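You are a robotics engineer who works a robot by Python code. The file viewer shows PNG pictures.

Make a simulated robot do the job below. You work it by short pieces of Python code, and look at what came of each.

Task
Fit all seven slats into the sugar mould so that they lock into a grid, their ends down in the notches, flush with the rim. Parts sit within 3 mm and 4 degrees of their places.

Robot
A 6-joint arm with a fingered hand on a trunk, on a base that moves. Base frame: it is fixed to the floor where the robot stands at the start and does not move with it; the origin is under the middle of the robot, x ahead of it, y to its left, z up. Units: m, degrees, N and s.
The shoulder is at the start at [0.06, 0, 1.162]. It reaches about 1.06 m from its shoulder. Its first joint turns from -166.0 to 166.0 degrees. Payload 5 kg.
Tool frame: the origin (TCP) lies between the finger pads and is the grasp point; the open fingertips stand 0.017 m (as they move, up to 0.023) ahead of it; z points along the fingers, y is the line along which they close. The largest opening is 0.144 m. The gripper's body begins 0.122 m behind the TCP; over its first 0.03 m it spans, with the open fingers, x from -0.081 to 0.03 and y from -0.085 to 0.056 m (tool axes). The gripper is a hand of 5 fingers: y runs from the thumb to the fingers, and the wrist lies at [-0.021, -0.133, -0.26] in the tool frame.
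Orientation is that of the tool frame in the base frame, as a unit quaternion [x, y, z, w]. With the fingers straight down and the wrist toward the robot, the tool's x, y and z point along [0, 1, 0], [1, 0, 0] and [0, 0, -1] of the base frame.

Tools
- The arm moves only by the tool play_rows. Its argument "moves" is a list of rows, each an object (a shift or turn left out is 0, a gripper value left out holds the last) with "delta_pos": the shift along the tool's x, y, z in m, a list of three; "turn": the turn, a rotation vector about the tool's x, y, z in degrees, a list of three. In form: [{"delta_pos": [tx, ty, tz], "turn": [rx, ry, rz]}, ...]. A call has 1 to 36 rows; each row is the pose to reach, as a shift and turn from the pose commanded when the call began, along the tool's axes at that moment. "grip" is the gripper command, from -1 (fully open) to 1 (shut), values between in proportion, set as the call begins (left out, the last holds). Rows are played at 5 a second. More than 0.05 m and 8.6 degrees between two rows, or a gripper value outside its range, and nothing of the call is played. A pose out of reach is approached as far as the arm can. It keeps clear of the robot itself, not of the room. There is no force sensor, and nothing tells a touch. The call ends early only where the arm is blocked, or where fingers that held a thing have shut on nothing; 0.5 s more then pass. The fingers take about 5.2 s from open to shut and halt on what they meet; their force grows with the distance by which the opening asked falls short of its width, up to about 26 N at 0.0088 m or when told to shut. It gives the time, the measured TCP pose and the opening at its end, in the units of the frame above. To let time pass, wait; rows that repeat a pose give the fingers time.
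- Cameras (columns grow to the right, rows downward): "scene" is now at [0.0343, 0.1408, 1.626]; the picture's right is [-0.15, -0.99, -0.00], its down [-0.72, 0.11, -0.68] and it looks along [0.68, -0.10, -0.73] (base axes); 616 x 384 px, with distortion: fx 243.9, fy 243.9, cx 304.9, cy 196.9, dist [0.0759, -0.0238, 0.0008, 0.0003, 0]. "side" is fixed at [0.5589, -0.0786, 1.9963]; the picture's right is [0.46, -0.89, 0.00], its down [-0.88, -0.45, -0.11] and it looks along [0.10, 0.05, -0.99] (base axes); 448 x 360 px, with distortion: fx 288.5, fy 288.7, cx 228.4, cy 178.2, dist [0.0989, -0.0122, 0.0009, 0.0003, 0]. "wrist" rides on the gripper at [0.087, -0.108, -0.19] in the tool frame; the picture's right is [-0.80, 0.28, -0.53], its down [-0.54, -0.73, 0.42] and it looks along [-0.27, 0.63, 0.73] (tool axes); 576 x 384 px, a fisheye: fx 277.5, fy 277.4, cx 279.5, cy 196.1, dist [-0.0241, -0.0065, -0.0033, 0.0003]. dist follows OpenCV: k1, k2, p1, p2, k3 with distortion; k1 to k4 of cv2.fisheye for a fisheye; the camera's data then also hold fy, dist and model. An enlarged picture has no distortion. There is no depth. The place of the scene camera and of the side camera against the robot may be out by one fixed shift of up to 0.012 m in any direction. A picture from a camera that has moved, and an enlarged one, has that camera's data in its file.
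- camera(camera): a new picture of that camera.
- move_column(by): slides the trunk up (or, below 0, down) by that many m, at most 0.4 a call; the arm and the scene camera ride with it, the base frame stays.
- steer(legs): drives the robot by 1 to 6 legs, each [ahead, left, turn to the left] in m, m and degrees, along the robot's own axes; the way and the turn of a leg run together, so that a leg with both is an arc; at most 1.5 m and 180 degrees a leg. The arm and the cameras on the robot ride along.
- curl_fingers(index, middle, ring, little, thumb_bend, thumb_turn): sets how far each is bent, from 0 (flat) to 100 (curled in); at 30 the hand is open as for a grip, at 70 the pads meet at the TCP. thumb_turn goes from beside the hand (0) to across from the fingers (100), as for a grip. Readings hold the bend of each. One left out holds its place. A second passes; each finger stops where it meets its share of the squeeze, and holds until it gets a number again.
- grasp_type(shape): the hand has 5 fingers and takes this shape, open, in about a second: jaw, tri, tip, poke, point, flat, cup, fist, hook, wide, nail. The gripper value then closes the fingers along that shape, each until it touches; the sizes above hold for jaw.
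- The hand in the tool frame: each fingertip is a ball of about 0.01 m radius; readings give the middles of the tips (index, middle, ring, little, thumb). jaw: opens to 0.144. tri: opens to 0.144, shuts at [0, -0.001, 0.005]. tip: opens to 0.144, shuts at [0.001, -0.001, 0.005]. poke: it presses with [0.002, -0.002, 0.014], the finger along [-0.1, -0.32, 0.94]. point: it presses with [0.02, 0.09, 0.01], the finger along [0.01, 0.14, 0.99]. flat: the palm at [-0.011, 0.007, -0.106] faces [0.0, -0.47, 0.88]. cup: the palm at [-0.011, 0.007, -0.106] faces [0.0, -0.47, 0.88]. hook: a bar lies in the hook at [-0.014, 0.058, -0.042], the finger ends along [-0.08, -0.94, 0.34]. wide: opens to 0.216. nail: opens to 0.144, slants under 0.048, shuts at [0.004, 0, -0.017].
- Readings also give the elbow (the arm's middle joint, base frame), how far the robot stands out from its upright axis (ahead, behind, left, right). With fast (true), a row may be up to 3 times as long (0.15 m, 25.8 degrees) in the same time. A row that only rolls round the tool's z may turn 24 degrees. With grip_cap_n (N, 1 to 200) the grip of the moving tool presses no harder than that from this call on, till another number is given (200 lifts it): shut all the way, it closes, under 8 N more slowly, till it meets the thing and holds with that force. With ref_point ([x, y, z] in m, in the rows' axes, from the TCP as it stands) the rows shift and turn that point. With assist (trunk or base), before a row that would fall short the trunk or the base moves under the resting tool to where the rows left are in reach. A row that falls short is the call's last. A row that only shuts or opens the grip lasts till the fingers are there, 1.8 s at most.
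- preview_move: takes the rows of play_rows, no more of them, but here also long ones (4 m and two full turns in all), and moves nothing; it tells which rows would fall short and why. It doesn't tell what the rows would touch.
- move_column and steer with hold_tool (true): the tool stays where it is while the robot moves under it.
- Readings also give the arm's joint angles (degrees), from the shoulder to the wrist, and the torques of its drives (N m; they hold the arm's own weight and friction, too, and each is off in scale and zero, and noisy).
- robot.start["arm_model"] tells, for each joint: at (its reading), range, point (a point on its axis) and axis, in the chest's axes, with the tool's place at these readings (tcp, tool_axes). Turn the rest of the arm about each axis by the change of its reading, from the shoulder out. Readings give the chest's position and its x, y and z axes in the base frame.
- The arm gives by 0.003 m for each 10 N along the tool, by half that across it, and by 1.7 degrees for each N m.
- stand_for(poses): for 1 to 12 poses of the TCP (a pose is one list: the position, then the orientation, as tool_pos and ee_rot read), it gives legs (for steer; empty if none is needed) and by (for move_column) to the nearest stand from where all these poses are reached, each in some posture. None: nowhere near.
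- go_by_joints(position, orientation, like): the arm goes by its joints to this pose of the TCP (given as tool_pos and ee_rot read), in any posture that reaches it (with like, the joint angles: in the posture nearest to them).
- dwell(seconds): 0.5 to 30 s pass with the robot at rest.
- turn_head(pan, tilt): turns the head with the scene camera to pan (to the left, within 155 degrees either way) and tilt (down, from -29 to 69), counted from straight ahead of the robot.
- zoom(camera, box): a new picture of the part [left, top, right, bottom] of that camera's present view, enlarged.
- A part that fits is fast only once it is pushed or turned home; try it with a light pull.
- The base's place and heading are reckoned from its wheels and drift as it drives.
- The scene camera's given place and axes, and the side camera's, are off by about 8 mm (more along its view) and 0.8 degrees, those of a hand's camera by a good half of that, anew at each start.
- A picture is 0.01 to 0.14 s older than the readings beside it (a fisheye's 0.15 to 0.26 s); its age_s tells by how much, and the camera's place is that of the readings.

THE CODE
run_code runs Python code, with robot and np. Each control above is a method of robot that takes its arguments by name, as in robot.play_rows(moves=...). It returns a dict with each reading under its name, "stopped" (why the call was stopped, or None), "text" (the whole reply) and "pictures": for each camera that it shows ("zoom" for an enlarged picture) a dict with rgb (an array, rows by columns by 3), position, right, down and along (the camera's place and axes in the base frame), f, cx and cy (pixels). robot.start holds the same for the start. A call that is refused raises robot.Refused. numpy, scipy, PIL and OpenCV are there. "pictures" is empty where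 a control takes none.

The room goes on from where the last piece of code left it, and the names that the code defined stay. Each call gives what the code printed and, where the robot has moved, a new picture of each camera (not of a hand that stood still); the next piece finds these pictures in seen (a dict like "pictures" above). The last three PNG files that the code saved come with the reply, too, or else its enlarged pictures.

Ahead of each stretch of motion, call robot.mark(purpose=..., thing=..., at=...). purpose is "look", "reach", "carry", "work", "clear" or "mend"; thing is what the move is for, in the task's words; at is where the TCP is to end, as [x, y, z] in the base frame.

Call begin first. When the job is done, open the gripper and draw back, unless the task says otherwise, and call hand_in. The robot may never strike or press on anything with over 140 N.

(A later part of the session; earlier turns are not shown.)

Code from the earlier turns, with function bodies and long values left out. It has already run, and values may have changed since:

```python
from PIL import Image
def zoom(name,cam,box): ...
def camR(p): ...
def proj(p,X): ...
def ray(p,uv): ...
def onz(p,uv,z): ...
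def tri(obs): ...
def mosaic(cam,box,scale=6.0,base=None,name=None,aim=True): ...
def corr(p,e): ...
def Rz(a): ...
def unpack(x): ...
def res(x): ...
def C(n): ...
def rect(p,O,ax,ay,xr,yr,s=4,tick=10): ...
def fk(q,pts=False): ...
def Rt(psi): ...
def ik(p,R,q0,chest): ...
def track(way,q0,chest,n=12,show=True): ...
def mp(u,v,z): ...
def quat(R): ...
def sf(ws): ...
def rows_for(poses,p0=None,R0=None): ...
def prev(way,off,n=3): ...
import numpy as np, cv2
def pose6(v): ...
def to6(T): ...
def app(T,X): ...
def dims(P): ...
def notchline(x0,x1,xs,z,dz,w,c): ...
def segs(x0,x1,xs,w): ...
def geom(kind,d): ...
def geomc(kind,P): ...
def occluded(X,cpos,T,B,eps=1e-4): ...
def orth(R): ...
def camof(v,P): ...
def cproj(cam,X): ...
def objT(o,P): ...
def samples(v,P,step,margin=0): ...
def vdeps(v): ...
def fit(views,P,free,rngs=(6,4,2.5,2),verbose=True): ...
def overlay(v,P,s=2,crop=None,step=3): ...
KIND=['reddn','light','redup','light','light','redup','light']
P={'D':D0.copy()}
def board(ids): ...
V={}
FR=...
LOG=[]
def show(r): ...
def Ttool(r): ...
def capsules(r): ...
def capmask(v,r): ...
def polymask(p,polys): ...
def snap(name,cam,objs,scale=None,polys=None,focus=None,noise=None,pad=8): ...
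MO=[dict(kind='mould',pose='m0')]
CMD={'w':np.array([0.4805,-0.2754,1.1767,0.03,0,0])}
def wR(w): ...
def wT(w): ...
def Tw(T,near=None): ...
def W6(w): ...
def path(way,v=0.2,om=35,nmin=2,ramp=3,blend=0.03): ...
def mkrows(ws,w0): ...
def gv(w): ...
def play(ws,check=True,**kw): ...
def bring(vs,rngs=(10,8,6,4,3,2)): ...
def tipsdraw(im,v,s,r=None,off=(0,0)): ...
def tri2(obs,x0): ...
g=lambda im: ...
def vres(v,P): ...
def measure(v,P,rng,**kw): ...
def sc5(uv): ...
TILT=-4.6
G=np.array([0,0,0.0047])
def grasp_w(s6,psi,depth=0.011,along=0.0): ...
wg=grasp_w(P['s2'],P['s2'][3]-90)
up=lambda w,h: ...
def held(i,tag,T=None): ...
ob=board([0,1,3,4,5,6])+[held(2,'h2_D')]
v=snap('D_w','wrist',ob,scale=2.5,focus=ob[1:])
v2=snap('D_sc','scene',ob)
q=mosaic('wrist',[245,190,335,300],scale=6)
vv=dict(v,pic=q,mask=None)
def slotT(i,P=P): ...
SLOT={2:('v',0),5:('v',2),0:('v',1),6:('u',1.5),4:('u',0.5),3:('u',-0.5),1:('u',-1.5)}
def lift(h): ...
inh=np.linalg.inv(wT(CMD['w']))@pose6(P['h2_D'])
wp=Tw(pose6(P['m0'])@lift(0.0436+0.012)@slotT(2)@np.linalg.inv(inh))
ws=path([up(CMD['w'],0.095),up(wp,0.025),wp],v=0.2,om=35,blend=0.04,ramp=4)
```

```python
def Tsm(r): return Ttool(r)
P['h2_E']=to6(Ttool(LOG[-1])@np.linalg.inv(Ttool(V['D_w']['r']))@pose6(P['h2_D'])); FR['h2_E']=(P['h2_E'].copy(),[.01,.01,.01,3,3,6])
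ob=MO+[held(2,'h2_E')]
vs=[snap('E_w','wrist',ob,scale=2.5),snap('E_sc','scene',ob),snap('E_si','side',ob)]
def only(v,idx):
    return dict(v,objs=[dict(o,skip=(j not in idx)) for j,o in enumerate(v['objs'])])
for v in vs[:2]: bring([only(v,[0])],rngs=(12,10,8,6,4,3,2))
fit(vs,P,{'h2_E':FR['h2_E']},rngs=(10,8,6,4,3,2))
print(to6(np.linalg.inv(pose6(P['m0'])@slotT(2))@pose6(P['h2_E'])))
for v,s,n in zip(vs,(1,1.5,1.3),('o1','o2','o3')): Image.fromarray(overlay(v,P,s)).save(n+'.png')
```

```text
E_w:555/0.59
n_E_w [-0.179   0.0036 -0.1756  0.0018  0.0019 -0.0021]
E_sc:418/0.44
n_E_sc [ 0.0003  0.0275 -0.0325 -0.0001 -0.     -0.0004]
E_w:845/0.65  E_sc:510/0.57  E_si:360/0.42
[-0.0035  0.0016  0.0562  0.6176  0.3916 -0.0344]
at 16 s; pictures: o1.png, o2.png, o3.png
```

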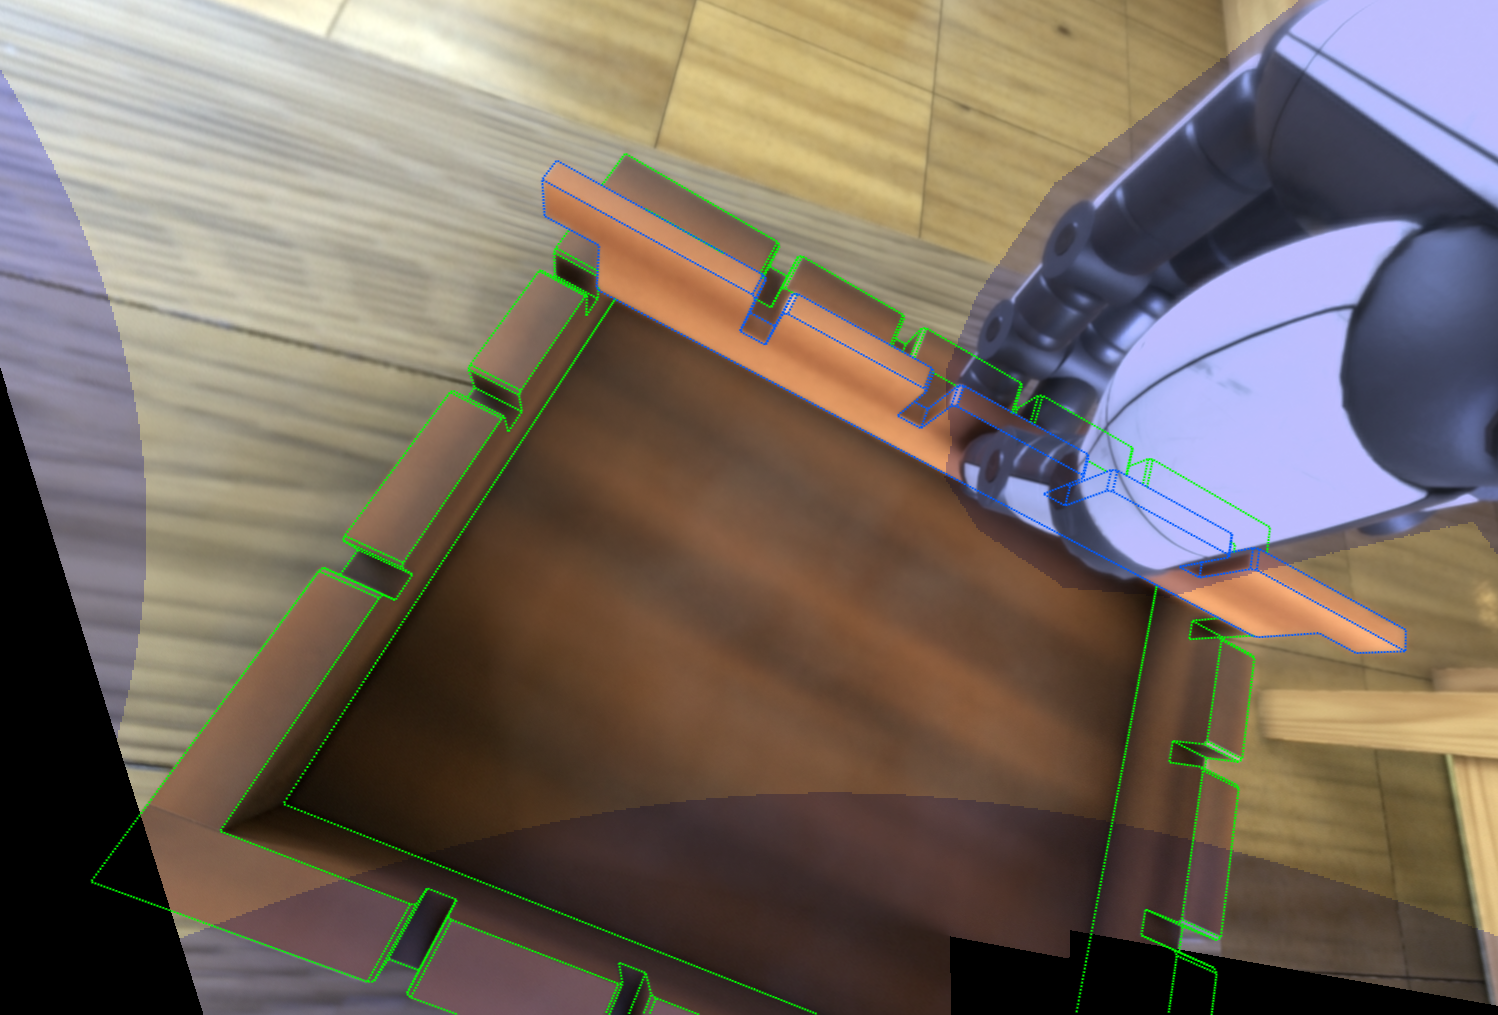

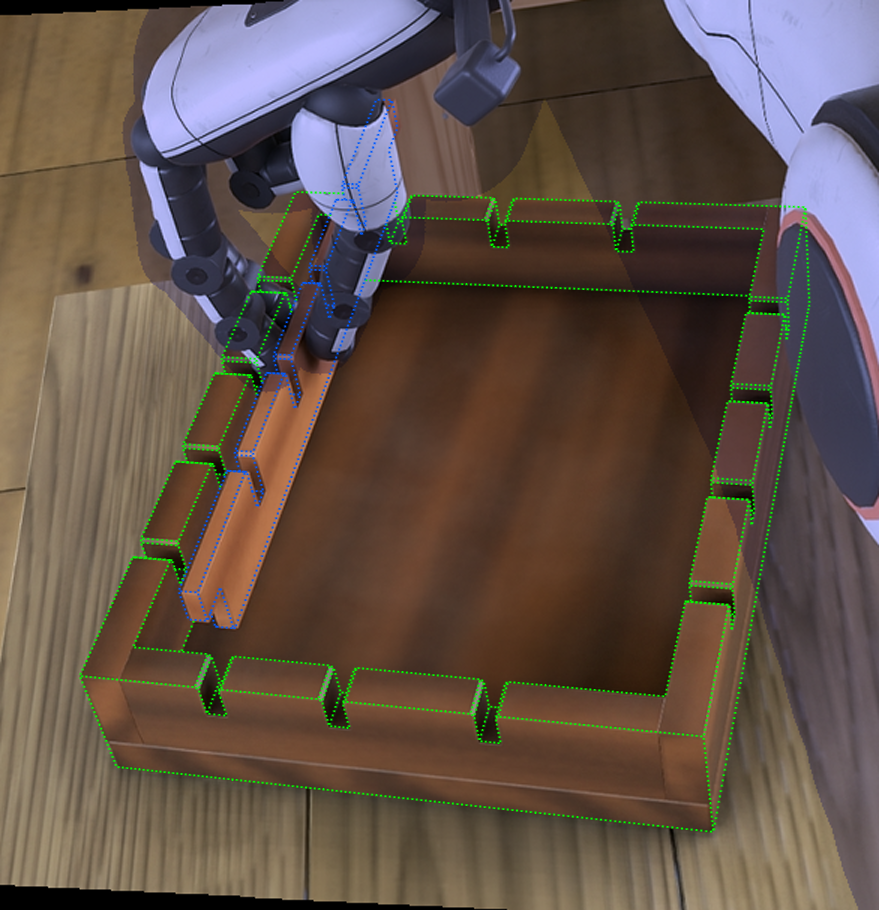

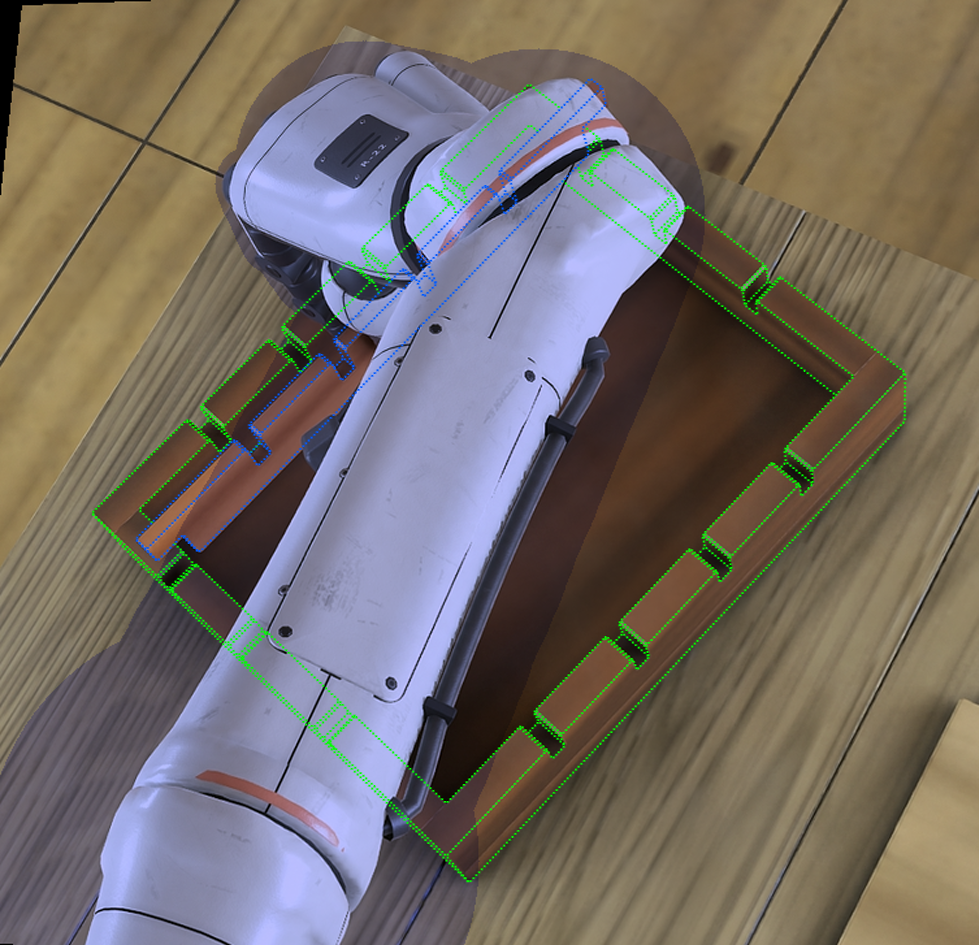

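```python
SD=fit(list(V.values()),P,FR,rngs=(0,0,2.5,2))
for k in ('c_wrist','c_scene','c_side','m0','s2','s5','h2_E','n_E_w','n_D_w','n_C_w_s','n_Bw','D'): print(k,P[k])
def rel(i,tag,mt='m0',P_=None):
    Q=P_ or P; x=to6(np.linalg.inv(pose6(Q[mt])@slotT(i))@pose6(Q[tag])); x[:3]*=1e3; return x.round(2)
print('all',rel(2,'h2_E'))
import copy
def sub(vs,i,tag,mt='m0'):
    Q=copy.deepcopy(P); fr={tag:(Q[tag].copy(),[.01,.01,.01,3,3,6])}
    for v in vs:
        if v.get('noise'): fr[v['noise']]=(Q[v['noise']].copy(),[.3]*3+[.003]*3 if v['pic']['cam']=='wrist' else [.04]*3+[.0004]*3)
    fit([dict(v) for v in vs],Q,fr,rngs=(3,2),verbose=False); print([v['name'] for v in vs],rel(i,tag,mt,Q))
sub(vs[:1],2,'h2_E'); sub(vs[1:],2,'h2_E'); sub(vs,2,'h2_E')
a=mosaic('wrist',[100,135,180,215],scale=6); b=mosaic('wrist',[320,275,402,340],scale=6)
def hcat(ims):
    h=max(i.shape[0] for i in ims); return np.hstack([np.pad(i,((0,h-i.shape[0]),(0,4),(0,0))) for i in ims])
Image.fromarray(hcat([g(a['rgb']),g(b['rgb'])])).save('o1.png')
```

```text
A_sc_m:645/0.40  A_si_m:688/0.31  A_w_m:585/0.82  A_sc_s:1280/0.20  A_si_s:1164/0.22  A_w_s:1577/0.44  B_w_s:1954/0.41  B_w_m:542/0.69  B_sc_s:1227/0.23  B_sc_m:727/0.44  C_w_s:1365/0.43  C_sc_s:848/0.21  C_tw:4/0.12  C_ts:4/0.11  D_w:1557/0.45  D_sc:843/0.22  E_w:846/0.56  E_sc:527/0.44  E_si:377/0.42
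c_wrist [ 0.2835 -0.0355  0.0206 -0.0013 -0.0002 -0.0028  0.0014  0.0018  0.0009 -0.0007]
c_scene [ 0.1468  0.061  -0.0032 -0.0053 -0.0025 -0.0175  0.0023 -0.0001 -0.0039  0.0007]
c_side [ 0.1728 -0.1629 -0.0344  0.0039 -0.0045 -0.0054  0.0044  0.0005  0.001   0.0037]
m0 [  0.8477   0.2968   0.9619 -13.5029   0.0102  -0.011 ]
s2 [ 0.623  -0.1977  0.9537 91.6991  0.0027 -0.2305]
s5 [ 0.7665 -0.1934  0.9537 91.6835  0.0116 -0.5436]
h2_E [  0.8679   0.366    1.0181 167.0919   0.4342  -0.008 ]
n_E_w [ 0.0357  0.0617 -0.0537  0.0004 -0.0002 -0.0005]
n_D_w [-0.0271  0.0221  0.095  -0.     -0.0002 -0.0009]
n_C_w_s [ 0.0337 -0.0967 -0.0112 -0.0005  0.0003  0.0009]
n_Bw [-0.0167 -0.1019  0.028   0.      0.      0.0005]
D [ 0.3264  0.2625  0.0176  0.0433  0.0193  0.0089  0.0175  0.0015  0.0598  0.0738  0.0199 -0.0439  0.3249  0.2615  0.0179  0.0172  0.0439  0.008   0.0092
  0.0226]
all [-3.41  1.83 56.27  0.59  0.44 -0.02]
['E_w'] [-3.26  1.22 55.87  0.45  0.62  0.21]
['E_sc', 'E_si'] [-4.11  2.41 55.97  0.43  0.81  0.46]
['E_w', 'E_sc', 'E_si'] [-3.39  1.88 56.32  0.6   0.46  0.  ]
at 16 s; pictures: o1.png
```

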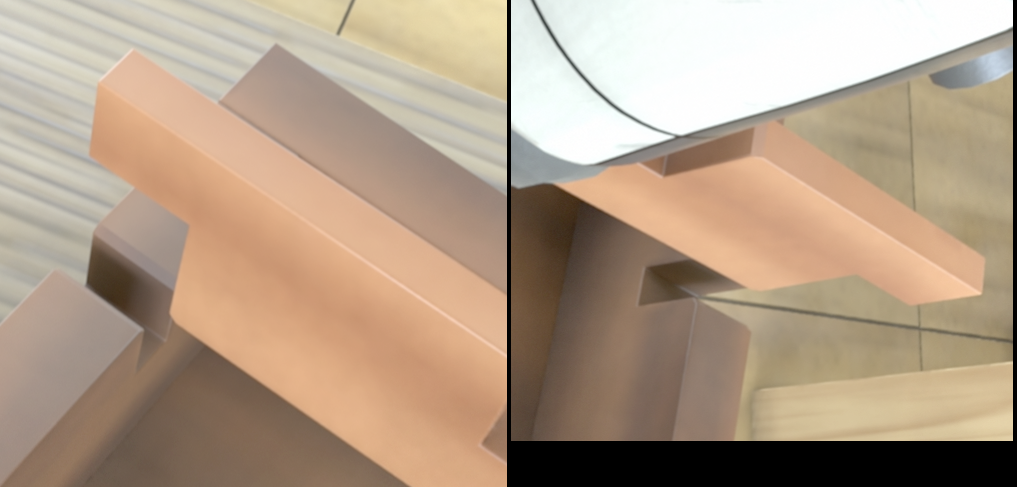

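```python
def aim(i,tag,h,mt='m0',cmd=None,off=None):
    cmd=CMD['w'] if cmd is None else cmd
    O=pose6(off) if off is not None else np.eye(4)
    return Tw(pose6(P[mt])@lift(h)@slotT(i)@O@np.linalg.inv(pose6(P[tag]))@wT(cmd))
w0=aim(2,'h2_E',0.0); print(w0)
r=play(path([up(w0,0.05),up(w0,0.021)],v=0.04,om=5,blend=0.004,ramp=2))
PLACED=[]
def inm(ids): return [dict(kind=KIND[i],pose='p%d'%i,parent=MT) for i in ids]
MT='m0'
def look(i,tag,prev,prev_r,cams=('wrist','scene','side'),save=True,rn=(6,4,3,2)):
    h='h%d_%s'%(i,tag)
    P[h]=to6(wT(CMD['w'])@np.linalg.inv(wT(prev_r['cmd']))@pose6(P[prev])); FR[h]=(P[h].copy(),[.01,.01,.01,3,3,6])
    ob=[dict(kind='mould',pose=MT)]+inm(PLACED)+[held(i,h)]
    vs=[snap(tag+'_'+c,c,ob,scale=2.5 if c=='wrist' else 6) for c in cams]
    for v in vs:
        if v['pic']['cam']!='side': bring([only(v,range(len(ob)-1))],rngs=(8,6,4,3,2))
    fit(vs,P,{h:FR[h]},rngs=rn)
    fr={h:FR[h]}
    for v in vs:
        if v.get('noise'): fr[v['noise']]=(np.zeros(6),[.15]*3+[.001]*3 if v['pic']['cam']=='wrist' else [.04]*3+[.0004]*3)
    fit(vs,P,fr,rngs=(2.5,2))
    print('REL',rel(i,h,MT)); sub(vs[:1],i,h,MT); sub(vs[1:],i,h,MT)
    if save:
        for v,s,n in zip(vs,(1,1.5,1.3),('o1','o2','o3')):
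            if save is True or n in save: Image.fromarray(overlay(v,P,s)).save(n+'.png')
    return vs
vs=look(2,'F','h2_E',V['E_w']['r'],save=('o2',))
```

```text
[ 0.864   0.3676  0.9551 75.3438 -3.2947  0.522 ]
t 18.1 stopped None pos [0.8628, 0.3692, 0.9752] ypr [75.27 -3.28  0.54] w 0.0017
   tips [[0.0139, 0.0098, 0.0063], [-0.0125, 0.0107, 0.0055], [-0.0358, -0.0065, -0.0927], [-0.0524, -0.008, -0.0999], [-0.0001, -0.0115, 0.0037]] bend [69.0, 70.0, 100.0, 100.0, 69.0, 100.0]
   q [-12.9, 54.3, 0.0, 56.2, 25.1, 67.1, -100.9] tq [2.06, -39.02, 0.61, -16.19, 1.59, 0.44, -0.37] chest [0.0986, 0.0607, 1.1616]
   rows 7 read-cmd mm [-1.2  1.6 -0.9] deg [-0.08  0.01  0.02]
F_wrist:655/0.59
n_F_wrist [ 0.0869 -0.2385  0.1153  0.0028  0.0005 -0.0006]
F_scene:406/0.38
n_F_scene [ 0.0244 -0.0085 -0.0026  0.0001  0.0004  0.0004]
F_wrist:956/0.64  F_scene:464/0.38  F_side:399/0.30
F_wrist:956/0.63  F_scene:464/0.37  F_side:401/0.28
REL [ 2.71  0.6  21.06 -0.01 -1.9  -0.32]
['F_wrist'] [ 2.64  0.55 21.11  0.   -1.97 -0.21]
['F_scene', 'F_side'] [ 3.35  0.81 21.16  0.11 -2.16 -0.55]
at 18 s; pictures: scene, wrist, side, o2.png
```

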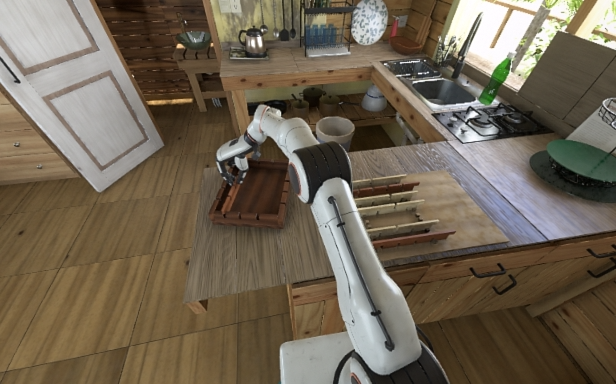

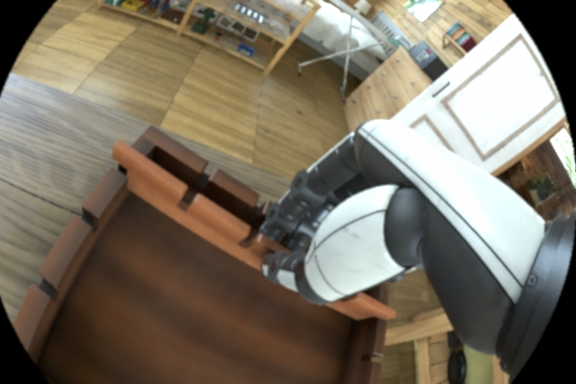

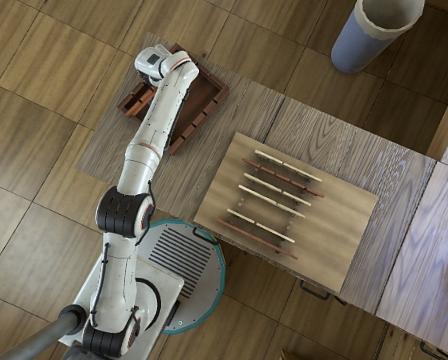

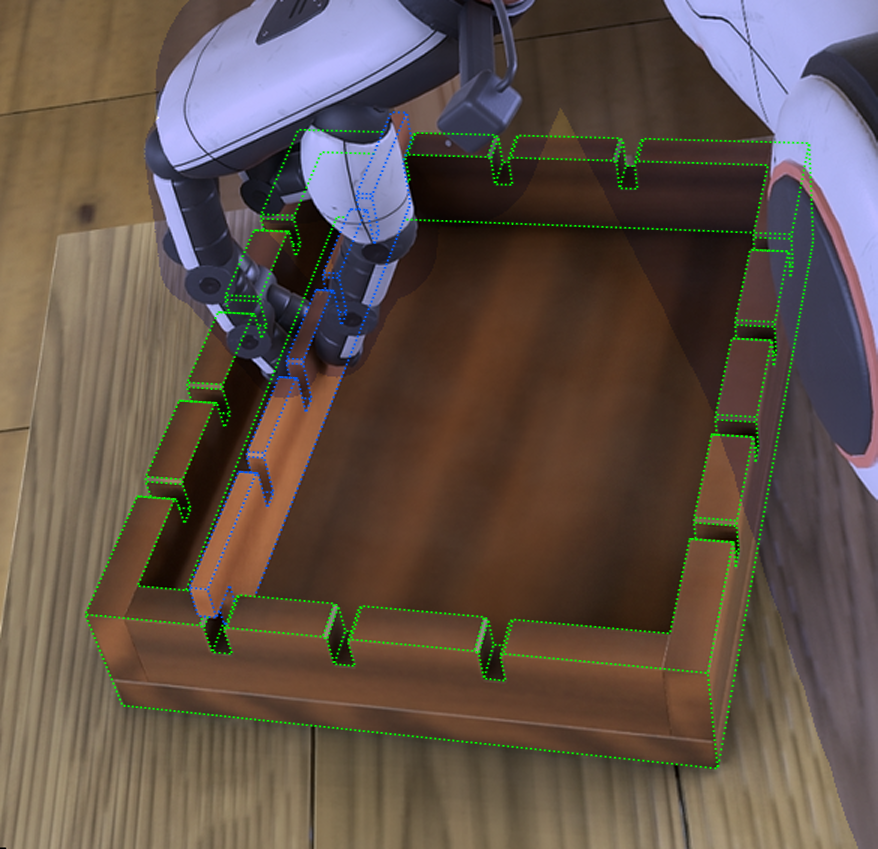

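```python
w0=aim(2,'h2_F',0.0); print(w0,CMD['w'])
w1=CMD['w'].copy(); w1[:2]=w0[:2]; w1[2]+=0.0007
w2=up(w0,0.018)
ws=[(CMD['w']+w1)/2,w1,w1*0.75+w2*0.25,w1*0.3+w2*0.7,w2]
r=play(ws)
vs=look(2,'G','h2_F',V['F_wrist']['r'],save=('o1',))
```

```text
[ 0.8669  0.3675  0.9551 75.4624 -3.0144 -1.3897] [ 0.864   0.3676  0.9761 75.3438 -3.2947  0.522 ]
t 19.3 stopped None pos [0.8664, 0.368, 0.9745] ypr [75.44 -2.82 -1.26] w 0.0014
   tips [[0.0139, 0.0098, 0.0063], [-0.0125, 0.0107, 0.0055], [-0.0358, -0.0065, -0.0927], [-0.0524, -0.008, -0.0999], [-0.0001, -0.0115, 0.0037]] bend [69.0, 70.0, 100.0, 100.0, 69.0, 100.0]
   q [-13.2, 53.6, 0.0, 57.5, 25.3, 64.6, -101.1] tq [1.45, -40.89, 0.59, -17.23, 2.26, 0.35, -0.15] chest [0.0984, 0.0606, 1.1616]
   rows 5 read-cmd mm [-0.5  0.5  1.4] deg [-0.02  0.2   0.13]
G_wrist:678/0.61
n_G_wrist [ 0.1683 -0.281   0.3667  0.0011  0.0021 -0.0011]
G_scene:402/0.39
n_G_scene [ 0.0223  0.0088 -0.0167 -0.0002  0.0003  0.0003]
G_wrist:792/0.66  G_scene:448/0.43  G_side:403/0.28
G_wrist:793/0.69  G_scene:450/0.42  G_side:403/0.28
REL [-2.4  -1.56 14.84 -0.29 -0.49  4.89]
['G_wrist'] [-2.3  -1.08 15.62 -0.16 -0.79  4.78]
['G_scene', 'G_side'] [ 0.36 -0.98 19.2  -0.19  0.8   6.36]
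at 19 s; pictures: scene, wrist, side, o1.png
```

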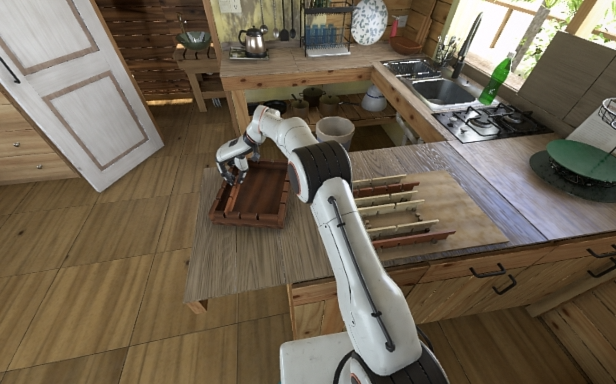

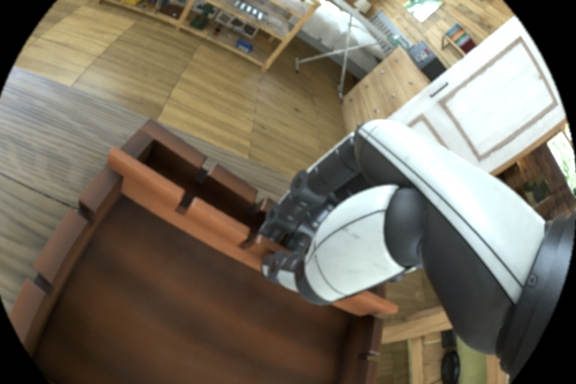

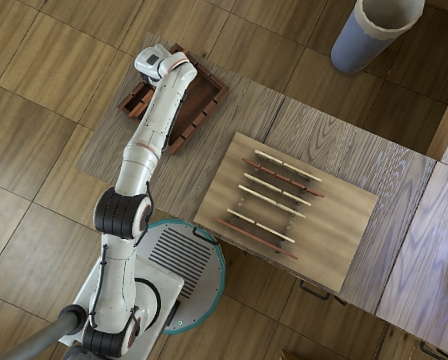

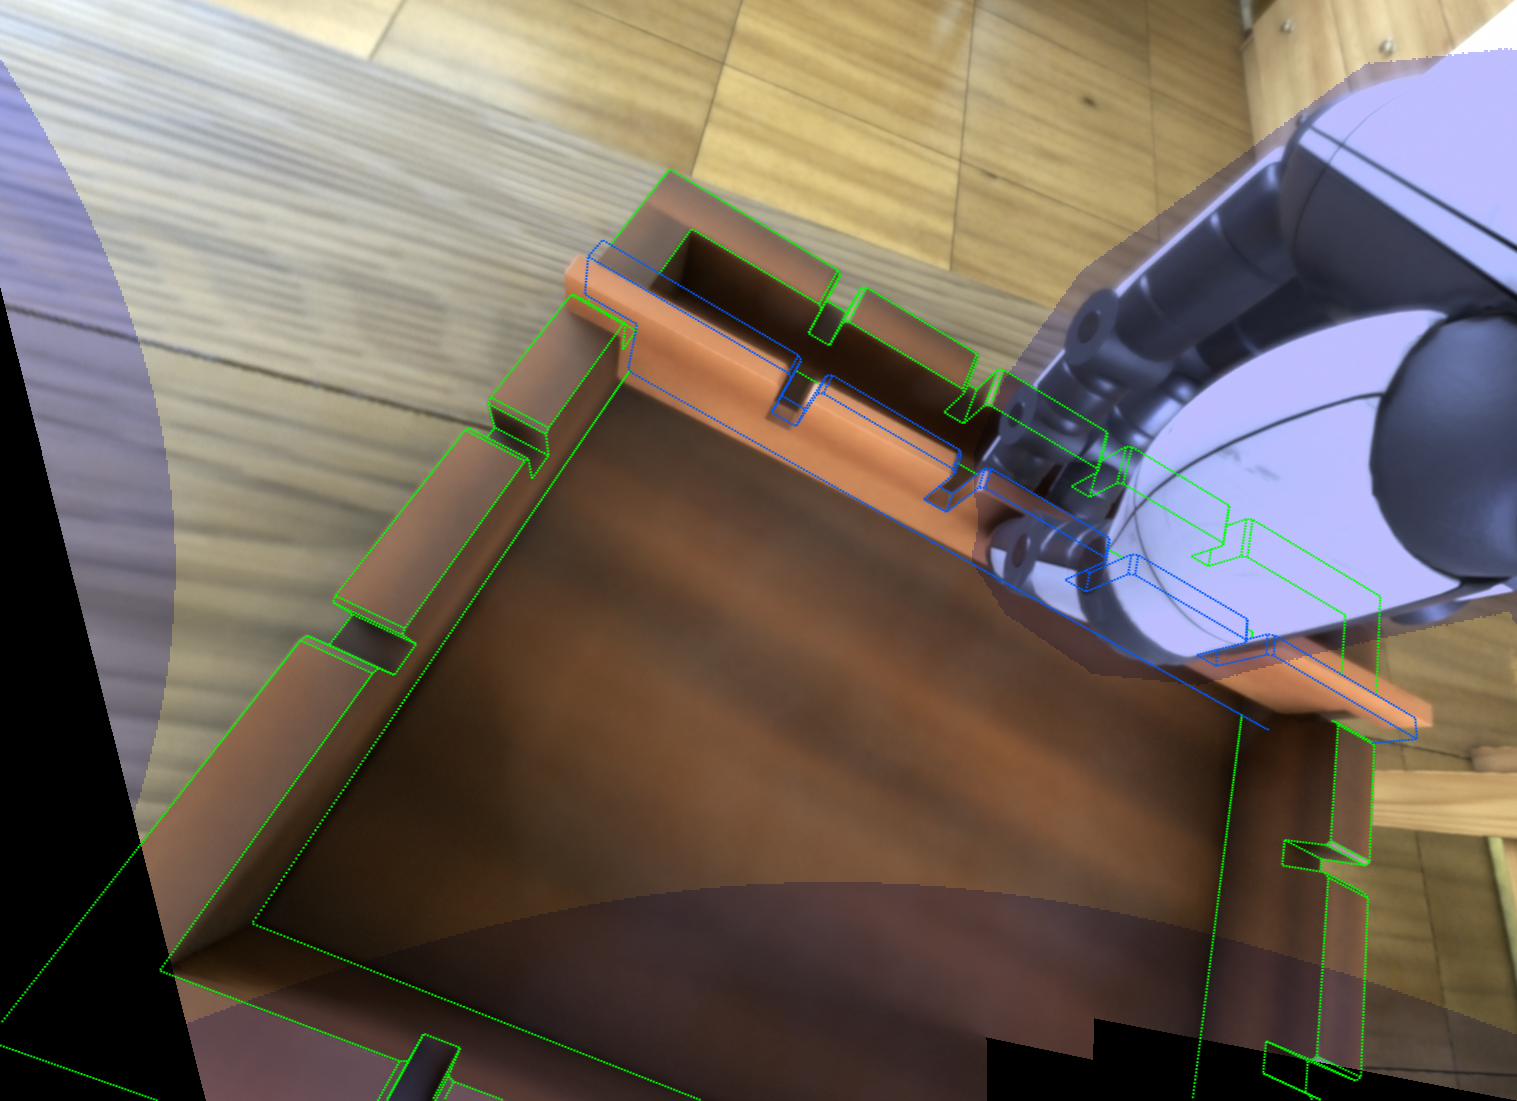

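```python
def score(vs,Q,oi):
    t=0
    for v in vs:
        u=only(v,[oi]); measure(u,Q,2*u['sig']); r=vres(u,Q)
        if len(r): t+=np.sum(np.exp(-0.5*(r/(0.7*u['sig']))**2)*np.concatenate([m['w'] for m in u['M']])*u['sig'])
    return t
def multi(vs,h,pitches=(0,-2,2),dzs=(0,),yaws=(0,)):
    oi=len(vs[0]['objs'])-1; T0_=pose6(P[h]); best=[]
    for a in pitches:
      for dz in dzs:
        for yw in yaws:
            Q=copy.deepcopy(P); Q[h]=to6(T0_@lift(-0.011+dz)@pose6([0,0,0,yw,a,0])@lift(0.011))
            fit([only(v,[oi]) for v in vs],Q,{h:(Q[h].copy(),[.003,.003,.003,1,2,2])},rngs=(8,6,4,3,2),verbose=False)
            best.append((score(vs,Q,oi),Q[h].copy()))
    print('scores',[round(b[0]) for b in best]); P[h]=max(best,key=lambda b:b[0])[1]; FR[h]=(P[h].copy(),[.01,.01,.01,3,3,6])
def finish(vs,i,h,save=True):
    fr={h:FR[h]}
    for v in vs:
        if v.get('noise'): fr[v['noise']]=(np.zeros(6),[.15]*3+[.001]*3 if v['pic']['cam']=='wrist' else [.04]*3+[.0004]*3)
    fit(vs,P,fr,rngs=(2.5,2))
    print('REL',rel(i,h,MT)); sub(vs[:1],i,h,MT); sub(vs[1:],i,h,MT)
    x=to6(np.linalg.inv(Ttool(vs[0]['r']))@pose6(P[h])); print('in hand',(x[:3]*1e3).round(1),x[3:].round(2))
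    if save:
        for v,s,n in zip(vs,(0.8,1.5,1.2),('o1','o2','o3')):
            if save is True or n in save: Image.fromarray(overlay(v,P,s,step=3/min(s,1))).save(n+'.png')
P['h2_G']=to6(Ttool(LOG[-1])@np.linalg.inv(Ttool(V['E_w']['r']))@pose6(P['h2_E']))
multi(vs,'h2_G'); finish(vs,2,'h2_G',save=('o1','o2'))
for n in ('A_si_m','E_si','F_side','G_side'):
    Q=copy.deepcopy(P); fit([only(V[n],[0])],Q,{'m0':(Q['m0'].copy(),[.01,.01,0,2,0,0])},rngs=(4,2),verbose=False); print(n,(Q['m0']-P['m0'])*[1e3,1e3,1e3,1,1,1])
```

```text
scores [241, 80, 240]
G_wrist:970/0.62  G_scene:494/0.35  G_side:401/0.27
REL [-0.44  1.22 18.77  2.03  0.56  0.48]
['G_wrist'] [-0.46  1.51 19.08  2.08  0.42  0.31]
['G_scene', 'G_side'] [-0.06  1.19 19.24  2.07  0.73  0.62]
in hand [ 0.9 -0.7 -6.2] [  -3.11    0.86 -176.76]
A_si_m [-0.0553  0.0092  0.      0.0079  0.      0.    ]
E_si [ 0.0796 -0.0048  0.     -0.0208  0.      0.    ]
F_side [-0.0128  0.0512  0.     -0.0263  0.      0.    ]
G_side [-0.0121  0.0477  0.     -0.0261  0.      0.    ]
at 19 s; pictures: o1.png, o2.png
```

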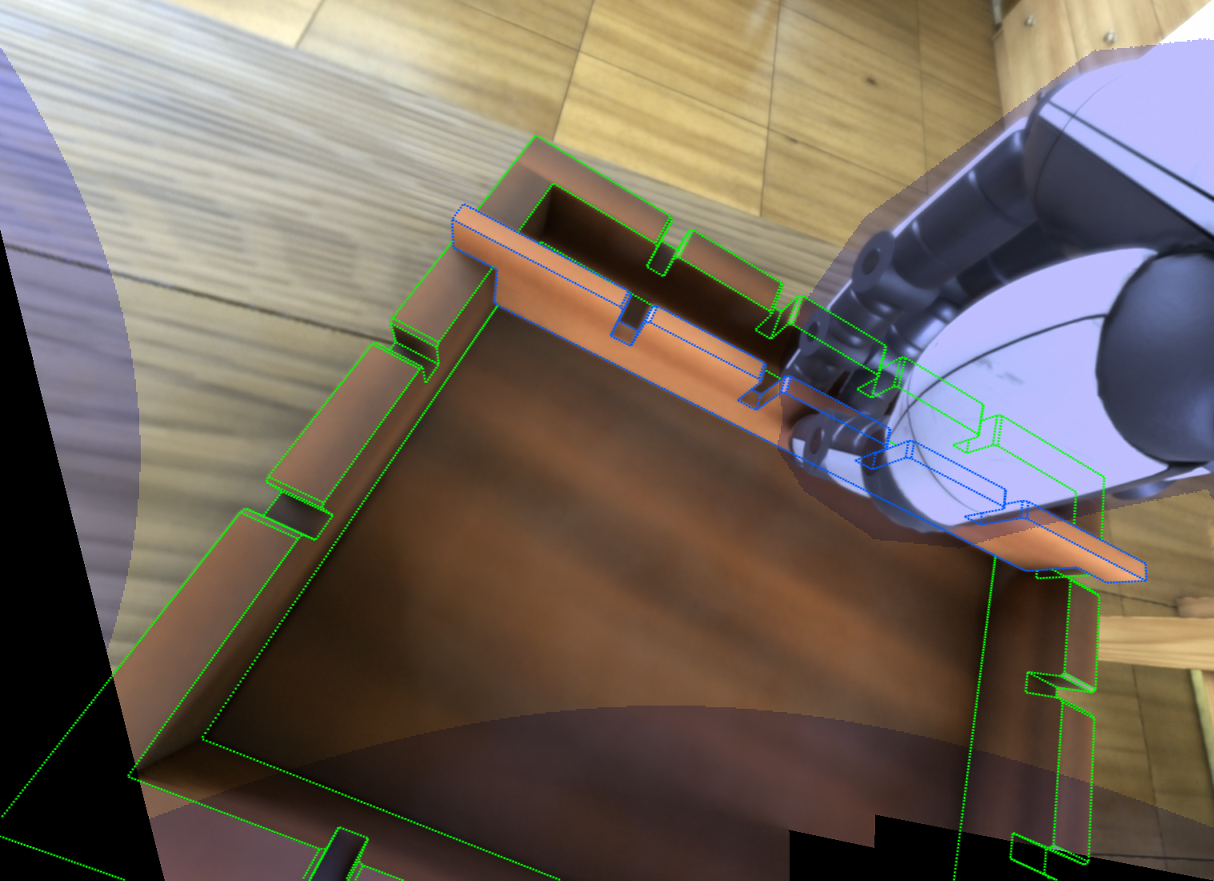

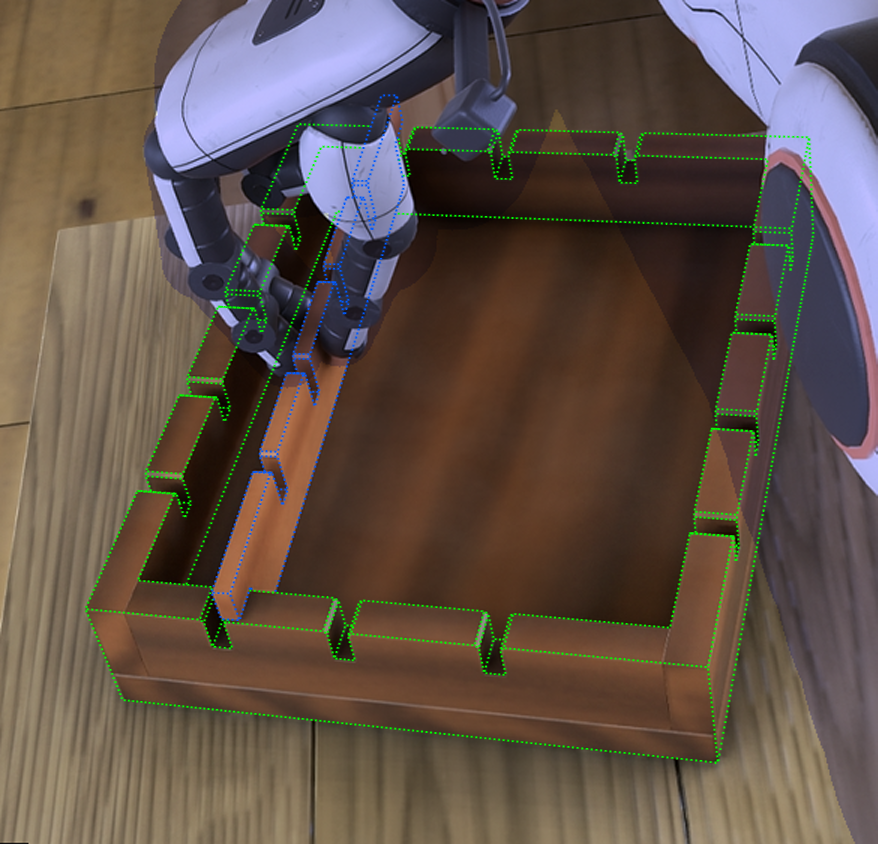

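```python
def Tseen(v,P_=None):
    Q=P_ or P; R1,c1,_,_=camof(v,Q); R0,c0,_,_=camof(dict(v,noise=None),Q)
    A=np.eye(4);A[:3,:3]=R1.T;A[:3,3]=c1; B=np.eye(4);B[:3,:3]=R0.T;B[:3,3]=c0
    return A@np.linalg.inv(B)@Ttool(v['r'])
def report(names):
    for n,h in names:
        v=V[n]; c=v['r']['cmd']; k=np.array([1e3]*3+[1]*3)
        print(n,'read-cmd',((Tw(Ttool(v['r']),c[3])-c)*k).round(2),'seen-cmd',((Tw(Tseen(v),c[3])-c)*k).round(2),'in hand',(to6(np.linalg.inv(Tseen(v))@pose6(P[h]))*k).round(2) if h else '')
report([('C_w_s',None),('D_w','h2_D'),('E_w','h2_E'),('F_wrist','h2_F'),('G_wrist','h2_G')])
for r_ in LOG[2:]:
    T=fk(np.array(r_['joint angles'])); Tc=np.eye(4);Tc[:3,:3]=np.array(r_['chest axes']).T;Tc[:3,3]=r_['chest position']
    print(((Tw(Tc@T,0)-Tw(Ttool(r_),0))*[1e3,1e3,1e3,1,1,1]).round(2),r_['chest axes'],r_['robot x, y, heading'])
```

```text
C_w_s read-cmd [ 0.09  0.99 -0.2  -0.12  0.08  0.24] seen-cmd [ 0.33  1.35 -1.39 -0.05  0.11  0.32] in hand 
D_w read-cmd [-0.18  0.88 -0.73 -0.04  0.14 -0.14] seen-cmd [-0.77  1.21 -0.04 -0.14  0.13 -0.1 ] in hand [  -0.38    0.57   -6.51   -0.7     0.06 -176.75]
E_w read-cmd [ 1.39  0.44 -0.05  0.12 -0.01  0.1 ] seen-cmd [ 1.66  0.51  0.83  0.15 -0.05  0.03] in hand [   0.79    0.57   -5.91   -1.     -0.48 -176.63]
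F_wrist read-cmd [-1.15  1.55 -0.89 -0.08  0.01  0.02] seen-cmd [ 0.06  1.13  0.33 -0.02  0.02  0.25] in hand [   1.8    -0.27   -6.49   -1.05    1.2  -177.02]
G_wrist read-cmd [-0.54  0.49  1.4  -0.02  0.2   0.13] seen-cmd [-0.8  -1.18  1.25 -0.08  0.16  0.58] in hand [   1.14    0.95   -6.24   -3.17    0.41 -176.7 ]
[-1.16 -0.1   0.98  0.08 -0.12 -0.06] [[1.0, 0.001, -0.0006], [-0.001, 1.0, 0.0003], [0.0006, -0.0003, 1.0]] [0.0948, 0.0601, -0.1]
[-0.48  0.52  1.88  0.07  0.06  0.03] [[1.0, 0.001, -0.0007], [-0.001, 1.0, 0.0004], [0.0007, -0.0004, 1.0]] [0.0948, 0.0601, -0.1]
[-1.18  0.95  1.11  0.06  0.13  0.1 ] [[1.0, 0.001, -0.0007], [-0.001, 1.0, 0.0004], [0.0007, -0.0004, 1.0]] [0.0948, 0.0601, -0.1]
[ 0.24 -0.36  0.58 -0.06 -0.05 -0.09] [[1.0, 0.001, -0.0018], [-0.001, 1.0, -0.001], [0.0018, 0.001, 1.0]] [0.0948, 0.0601, -0.1]
[-0.09  0.3   0.99  0.03 -0.02  0.1 ] [[1.0, 0.0011, -0.0018], [-0.0011, 1.0, -0.0012], [0.0018, 0.0012, 1.0]] [0.0948, 0.0601, -0.1]
[-0.1  -0.31 -0.69 -0.08  0.04 -0.05] [[1.0, 0.0009, -0.0018], [-0.0009, 1.0, -0.0011], [0.0018, 0.0011, 1.0]] [0.0948, 0.06, -0.1]
at 19 s; pictures: none, as the robot has not moved
```

```python
def look(i,tag,prev,prev_v,cams=('wrist','scene','side'),save=True,pitches=(0,-1.5,1.5),yaws=(0,),dzs=(0,)):
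    h='h%d_%s'%(i,tag)
    inh=np.linalg.inv(Tseen(prev_v))@pose6(P[prev])
    P[h]=to6(Ttool(LOG[-1])@inh); FR[h]=(P[h].copy(),[.01,.01,.01,3,3,6])
    ob=[dict(kind='mould',pose=MT)]+inm(PLACED)+[held(i,h)]
    vs=[snap(tag+'_'+c,c,ob,scale=2.5 if c=='wrist' else 6) for c in cams]
    for v in vs:
        if v['pic']['cam']!='side':
            fit([only(v,range(len(ob)-1))],P,{v['noise']:(np.zeros(6),[.15]*3+[.0015]*3)},rngs=(8,6,4,3,2),verbose=False)
    P[h]=to6(Tseen(vs[0])@inh)
    multi(vs,h,pitches,dzs,yaws); finish(vs,i,h,save); report([(vs[0]['name'],h)])
    return vs
w0=aim(2,'h2_G',0.0,off=[0,0,0,0,-0.3,0]); print(w0,CMD['w'])
w2=up(w0,0.0205); c=CMD['w'].copy()
w1=(c+w2)/2; w1[2]=w2[2]; w1[5]=w2[5]
r=play([(c+w1)/2,w1,(w1+w2)/2,w2])
vs=look(2,'H','h2_G',V['G_wrist'],save=('o2',))
```

```text
[ 0.8667  0.3688  0.9543 73.3798 -3.4511 -0.5007] [ 0.8669  0.3675  0.9731 75.4624 -3.0144 -1.3897]
t 20.6 stopped None pos [0.8672, 0.3698, 0.9758] ypr [73.33 -3.52 -0.3 ] w 0.0015
   tips [[0.0139, 0.0098, 0.0063], [-0.0125, 0.0107, 0.0055], [-0.0358, -0.0065, -0.0927], [-0.0524, -0.008, -0.0999], [-0.0001, -0.0115, 0.0037]] bend [69.0, 70.0, 100.0, 100.0, 69.0, 100.0]
   q [-13.2, 53.2, 0.0, 58.3, 26.6, 63.6, -99.5] tq [1.19, -39.93, 0.46, -17.21, 2.48, 0.36, -0.32] chest [0.0986, 0.0605, 1.1616]
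   rows 4 read-cmd mm [0.5 1.  1. ] deg [-0.05 -0.07  0.21]
scores [252, 251, 251]
H_wrist:972/0.63  H_scene:495/0.39  H_side:420/0.26
REL [-0.12 -0.59 20.55 -0.01  0.44 -0.25]
['H_wrist'] [-0.19 -0.67 20.65 -0.    0.37 -0.16]
['H_scene', 'H_side'] [-0.27 -0.59 20.15 -0.07  0.56 -0.3 ]
in hand [ 1.6 -0.8 -6.7] [  -3.18    0.06 -176.74]
H_wrist read-cmd [ 0.49  0.98  0.99 -0.05 -0.07  0.21] seen-cmd [ 1.45  0.45  1.5   0.01 -0.05  0.15] in hand [   2.71   -0.63   -6.14   -3.12    0.11 -176.76]
at 21 s; pictures: scene, wrist, side, o2.png
```

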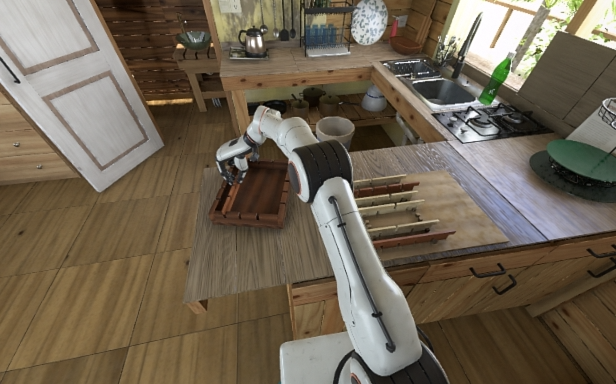

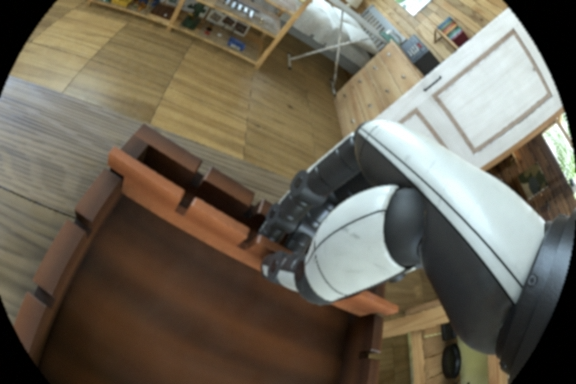

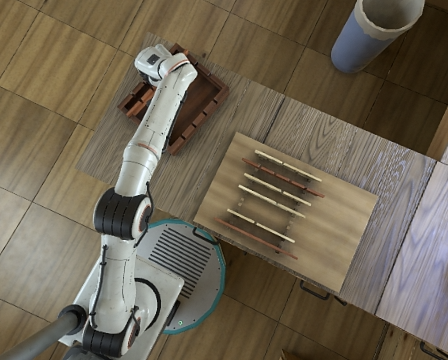

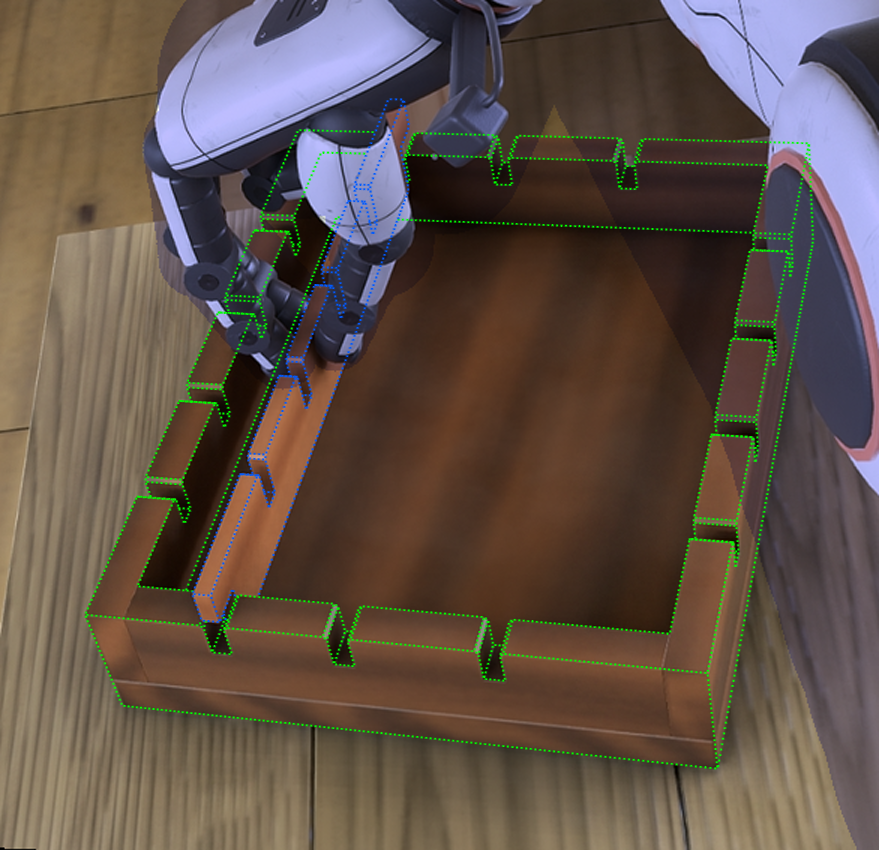

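```python
w0=aim(2,'h2_H',0.0); c=CMD['w'].copy(); w0[:2]=(w0[:2]+c[:2])/2
r=play(path([up(w0,-0.001)],v=0.025,om=5,ramp=2))
vs=look(2,'I','h2_H',V['H_wrist'],save=('o1','o2'),dzs=(0,0.003))
```

```text
t 22.2 stopped None pos [0.8662, 0.3687, 0.9562] ypr [73.32 -3.39 -0.2 ] w 0.0018
   tips [[0.0139, 0.009, 0.006], [-0.0125, 0.0107, 0.0055], [-0.0358, -0.0065, -0.0927], [-0.0524, -0.008, -0.0999], [0.0002, -0.0128, 0.005]] bend [70.0, 70.0, 100.0, 100.0, 69.0, 100.0]
   q [-13.1, 54.6, 0.0, 58.6, 27.9, 62.2, -100.5] tq [0.84, -38.02, 0.61, -15.58, 2.06, 0.32, -0.23] chest [0.0983, 0.0603, 1.1616]
   rows 7 read-cmd mm [-0.3  0.2  3. ] deg [-0.04 -0.21 -0.12]
scores [155, 155, 155, 155, 155, 155]
I_wrist:1020/0.79  I_scene:439/0.60  I_side:427/0.36
REL [-0.46  0.27  2.98  0.11  0.01 -0.88]
['I_wrist'] [-0.37 -0.14  2.69 -0.    0.12 -0.58]
['I_scene', 'I_side'] [-0.67  0.54  0.64 -0.01  0.35 -0.79]
in hand [ 0.6 -0.2 -8.7] [  -3.27    0.39 -177.5 ]
I_wrist read-cmd [-0.35  0.17  2.95 -0.04 -0.21 -0.12] seen-cmd [-0.23 -0.96  5.1  -0.02 -0.12 -0.24] in hand [   1.05    0.67   -6.46   -3.26    0.5  -177.6 ]
at 22 s; pictures: scene, wrist, side, o1.png, o2.png
```

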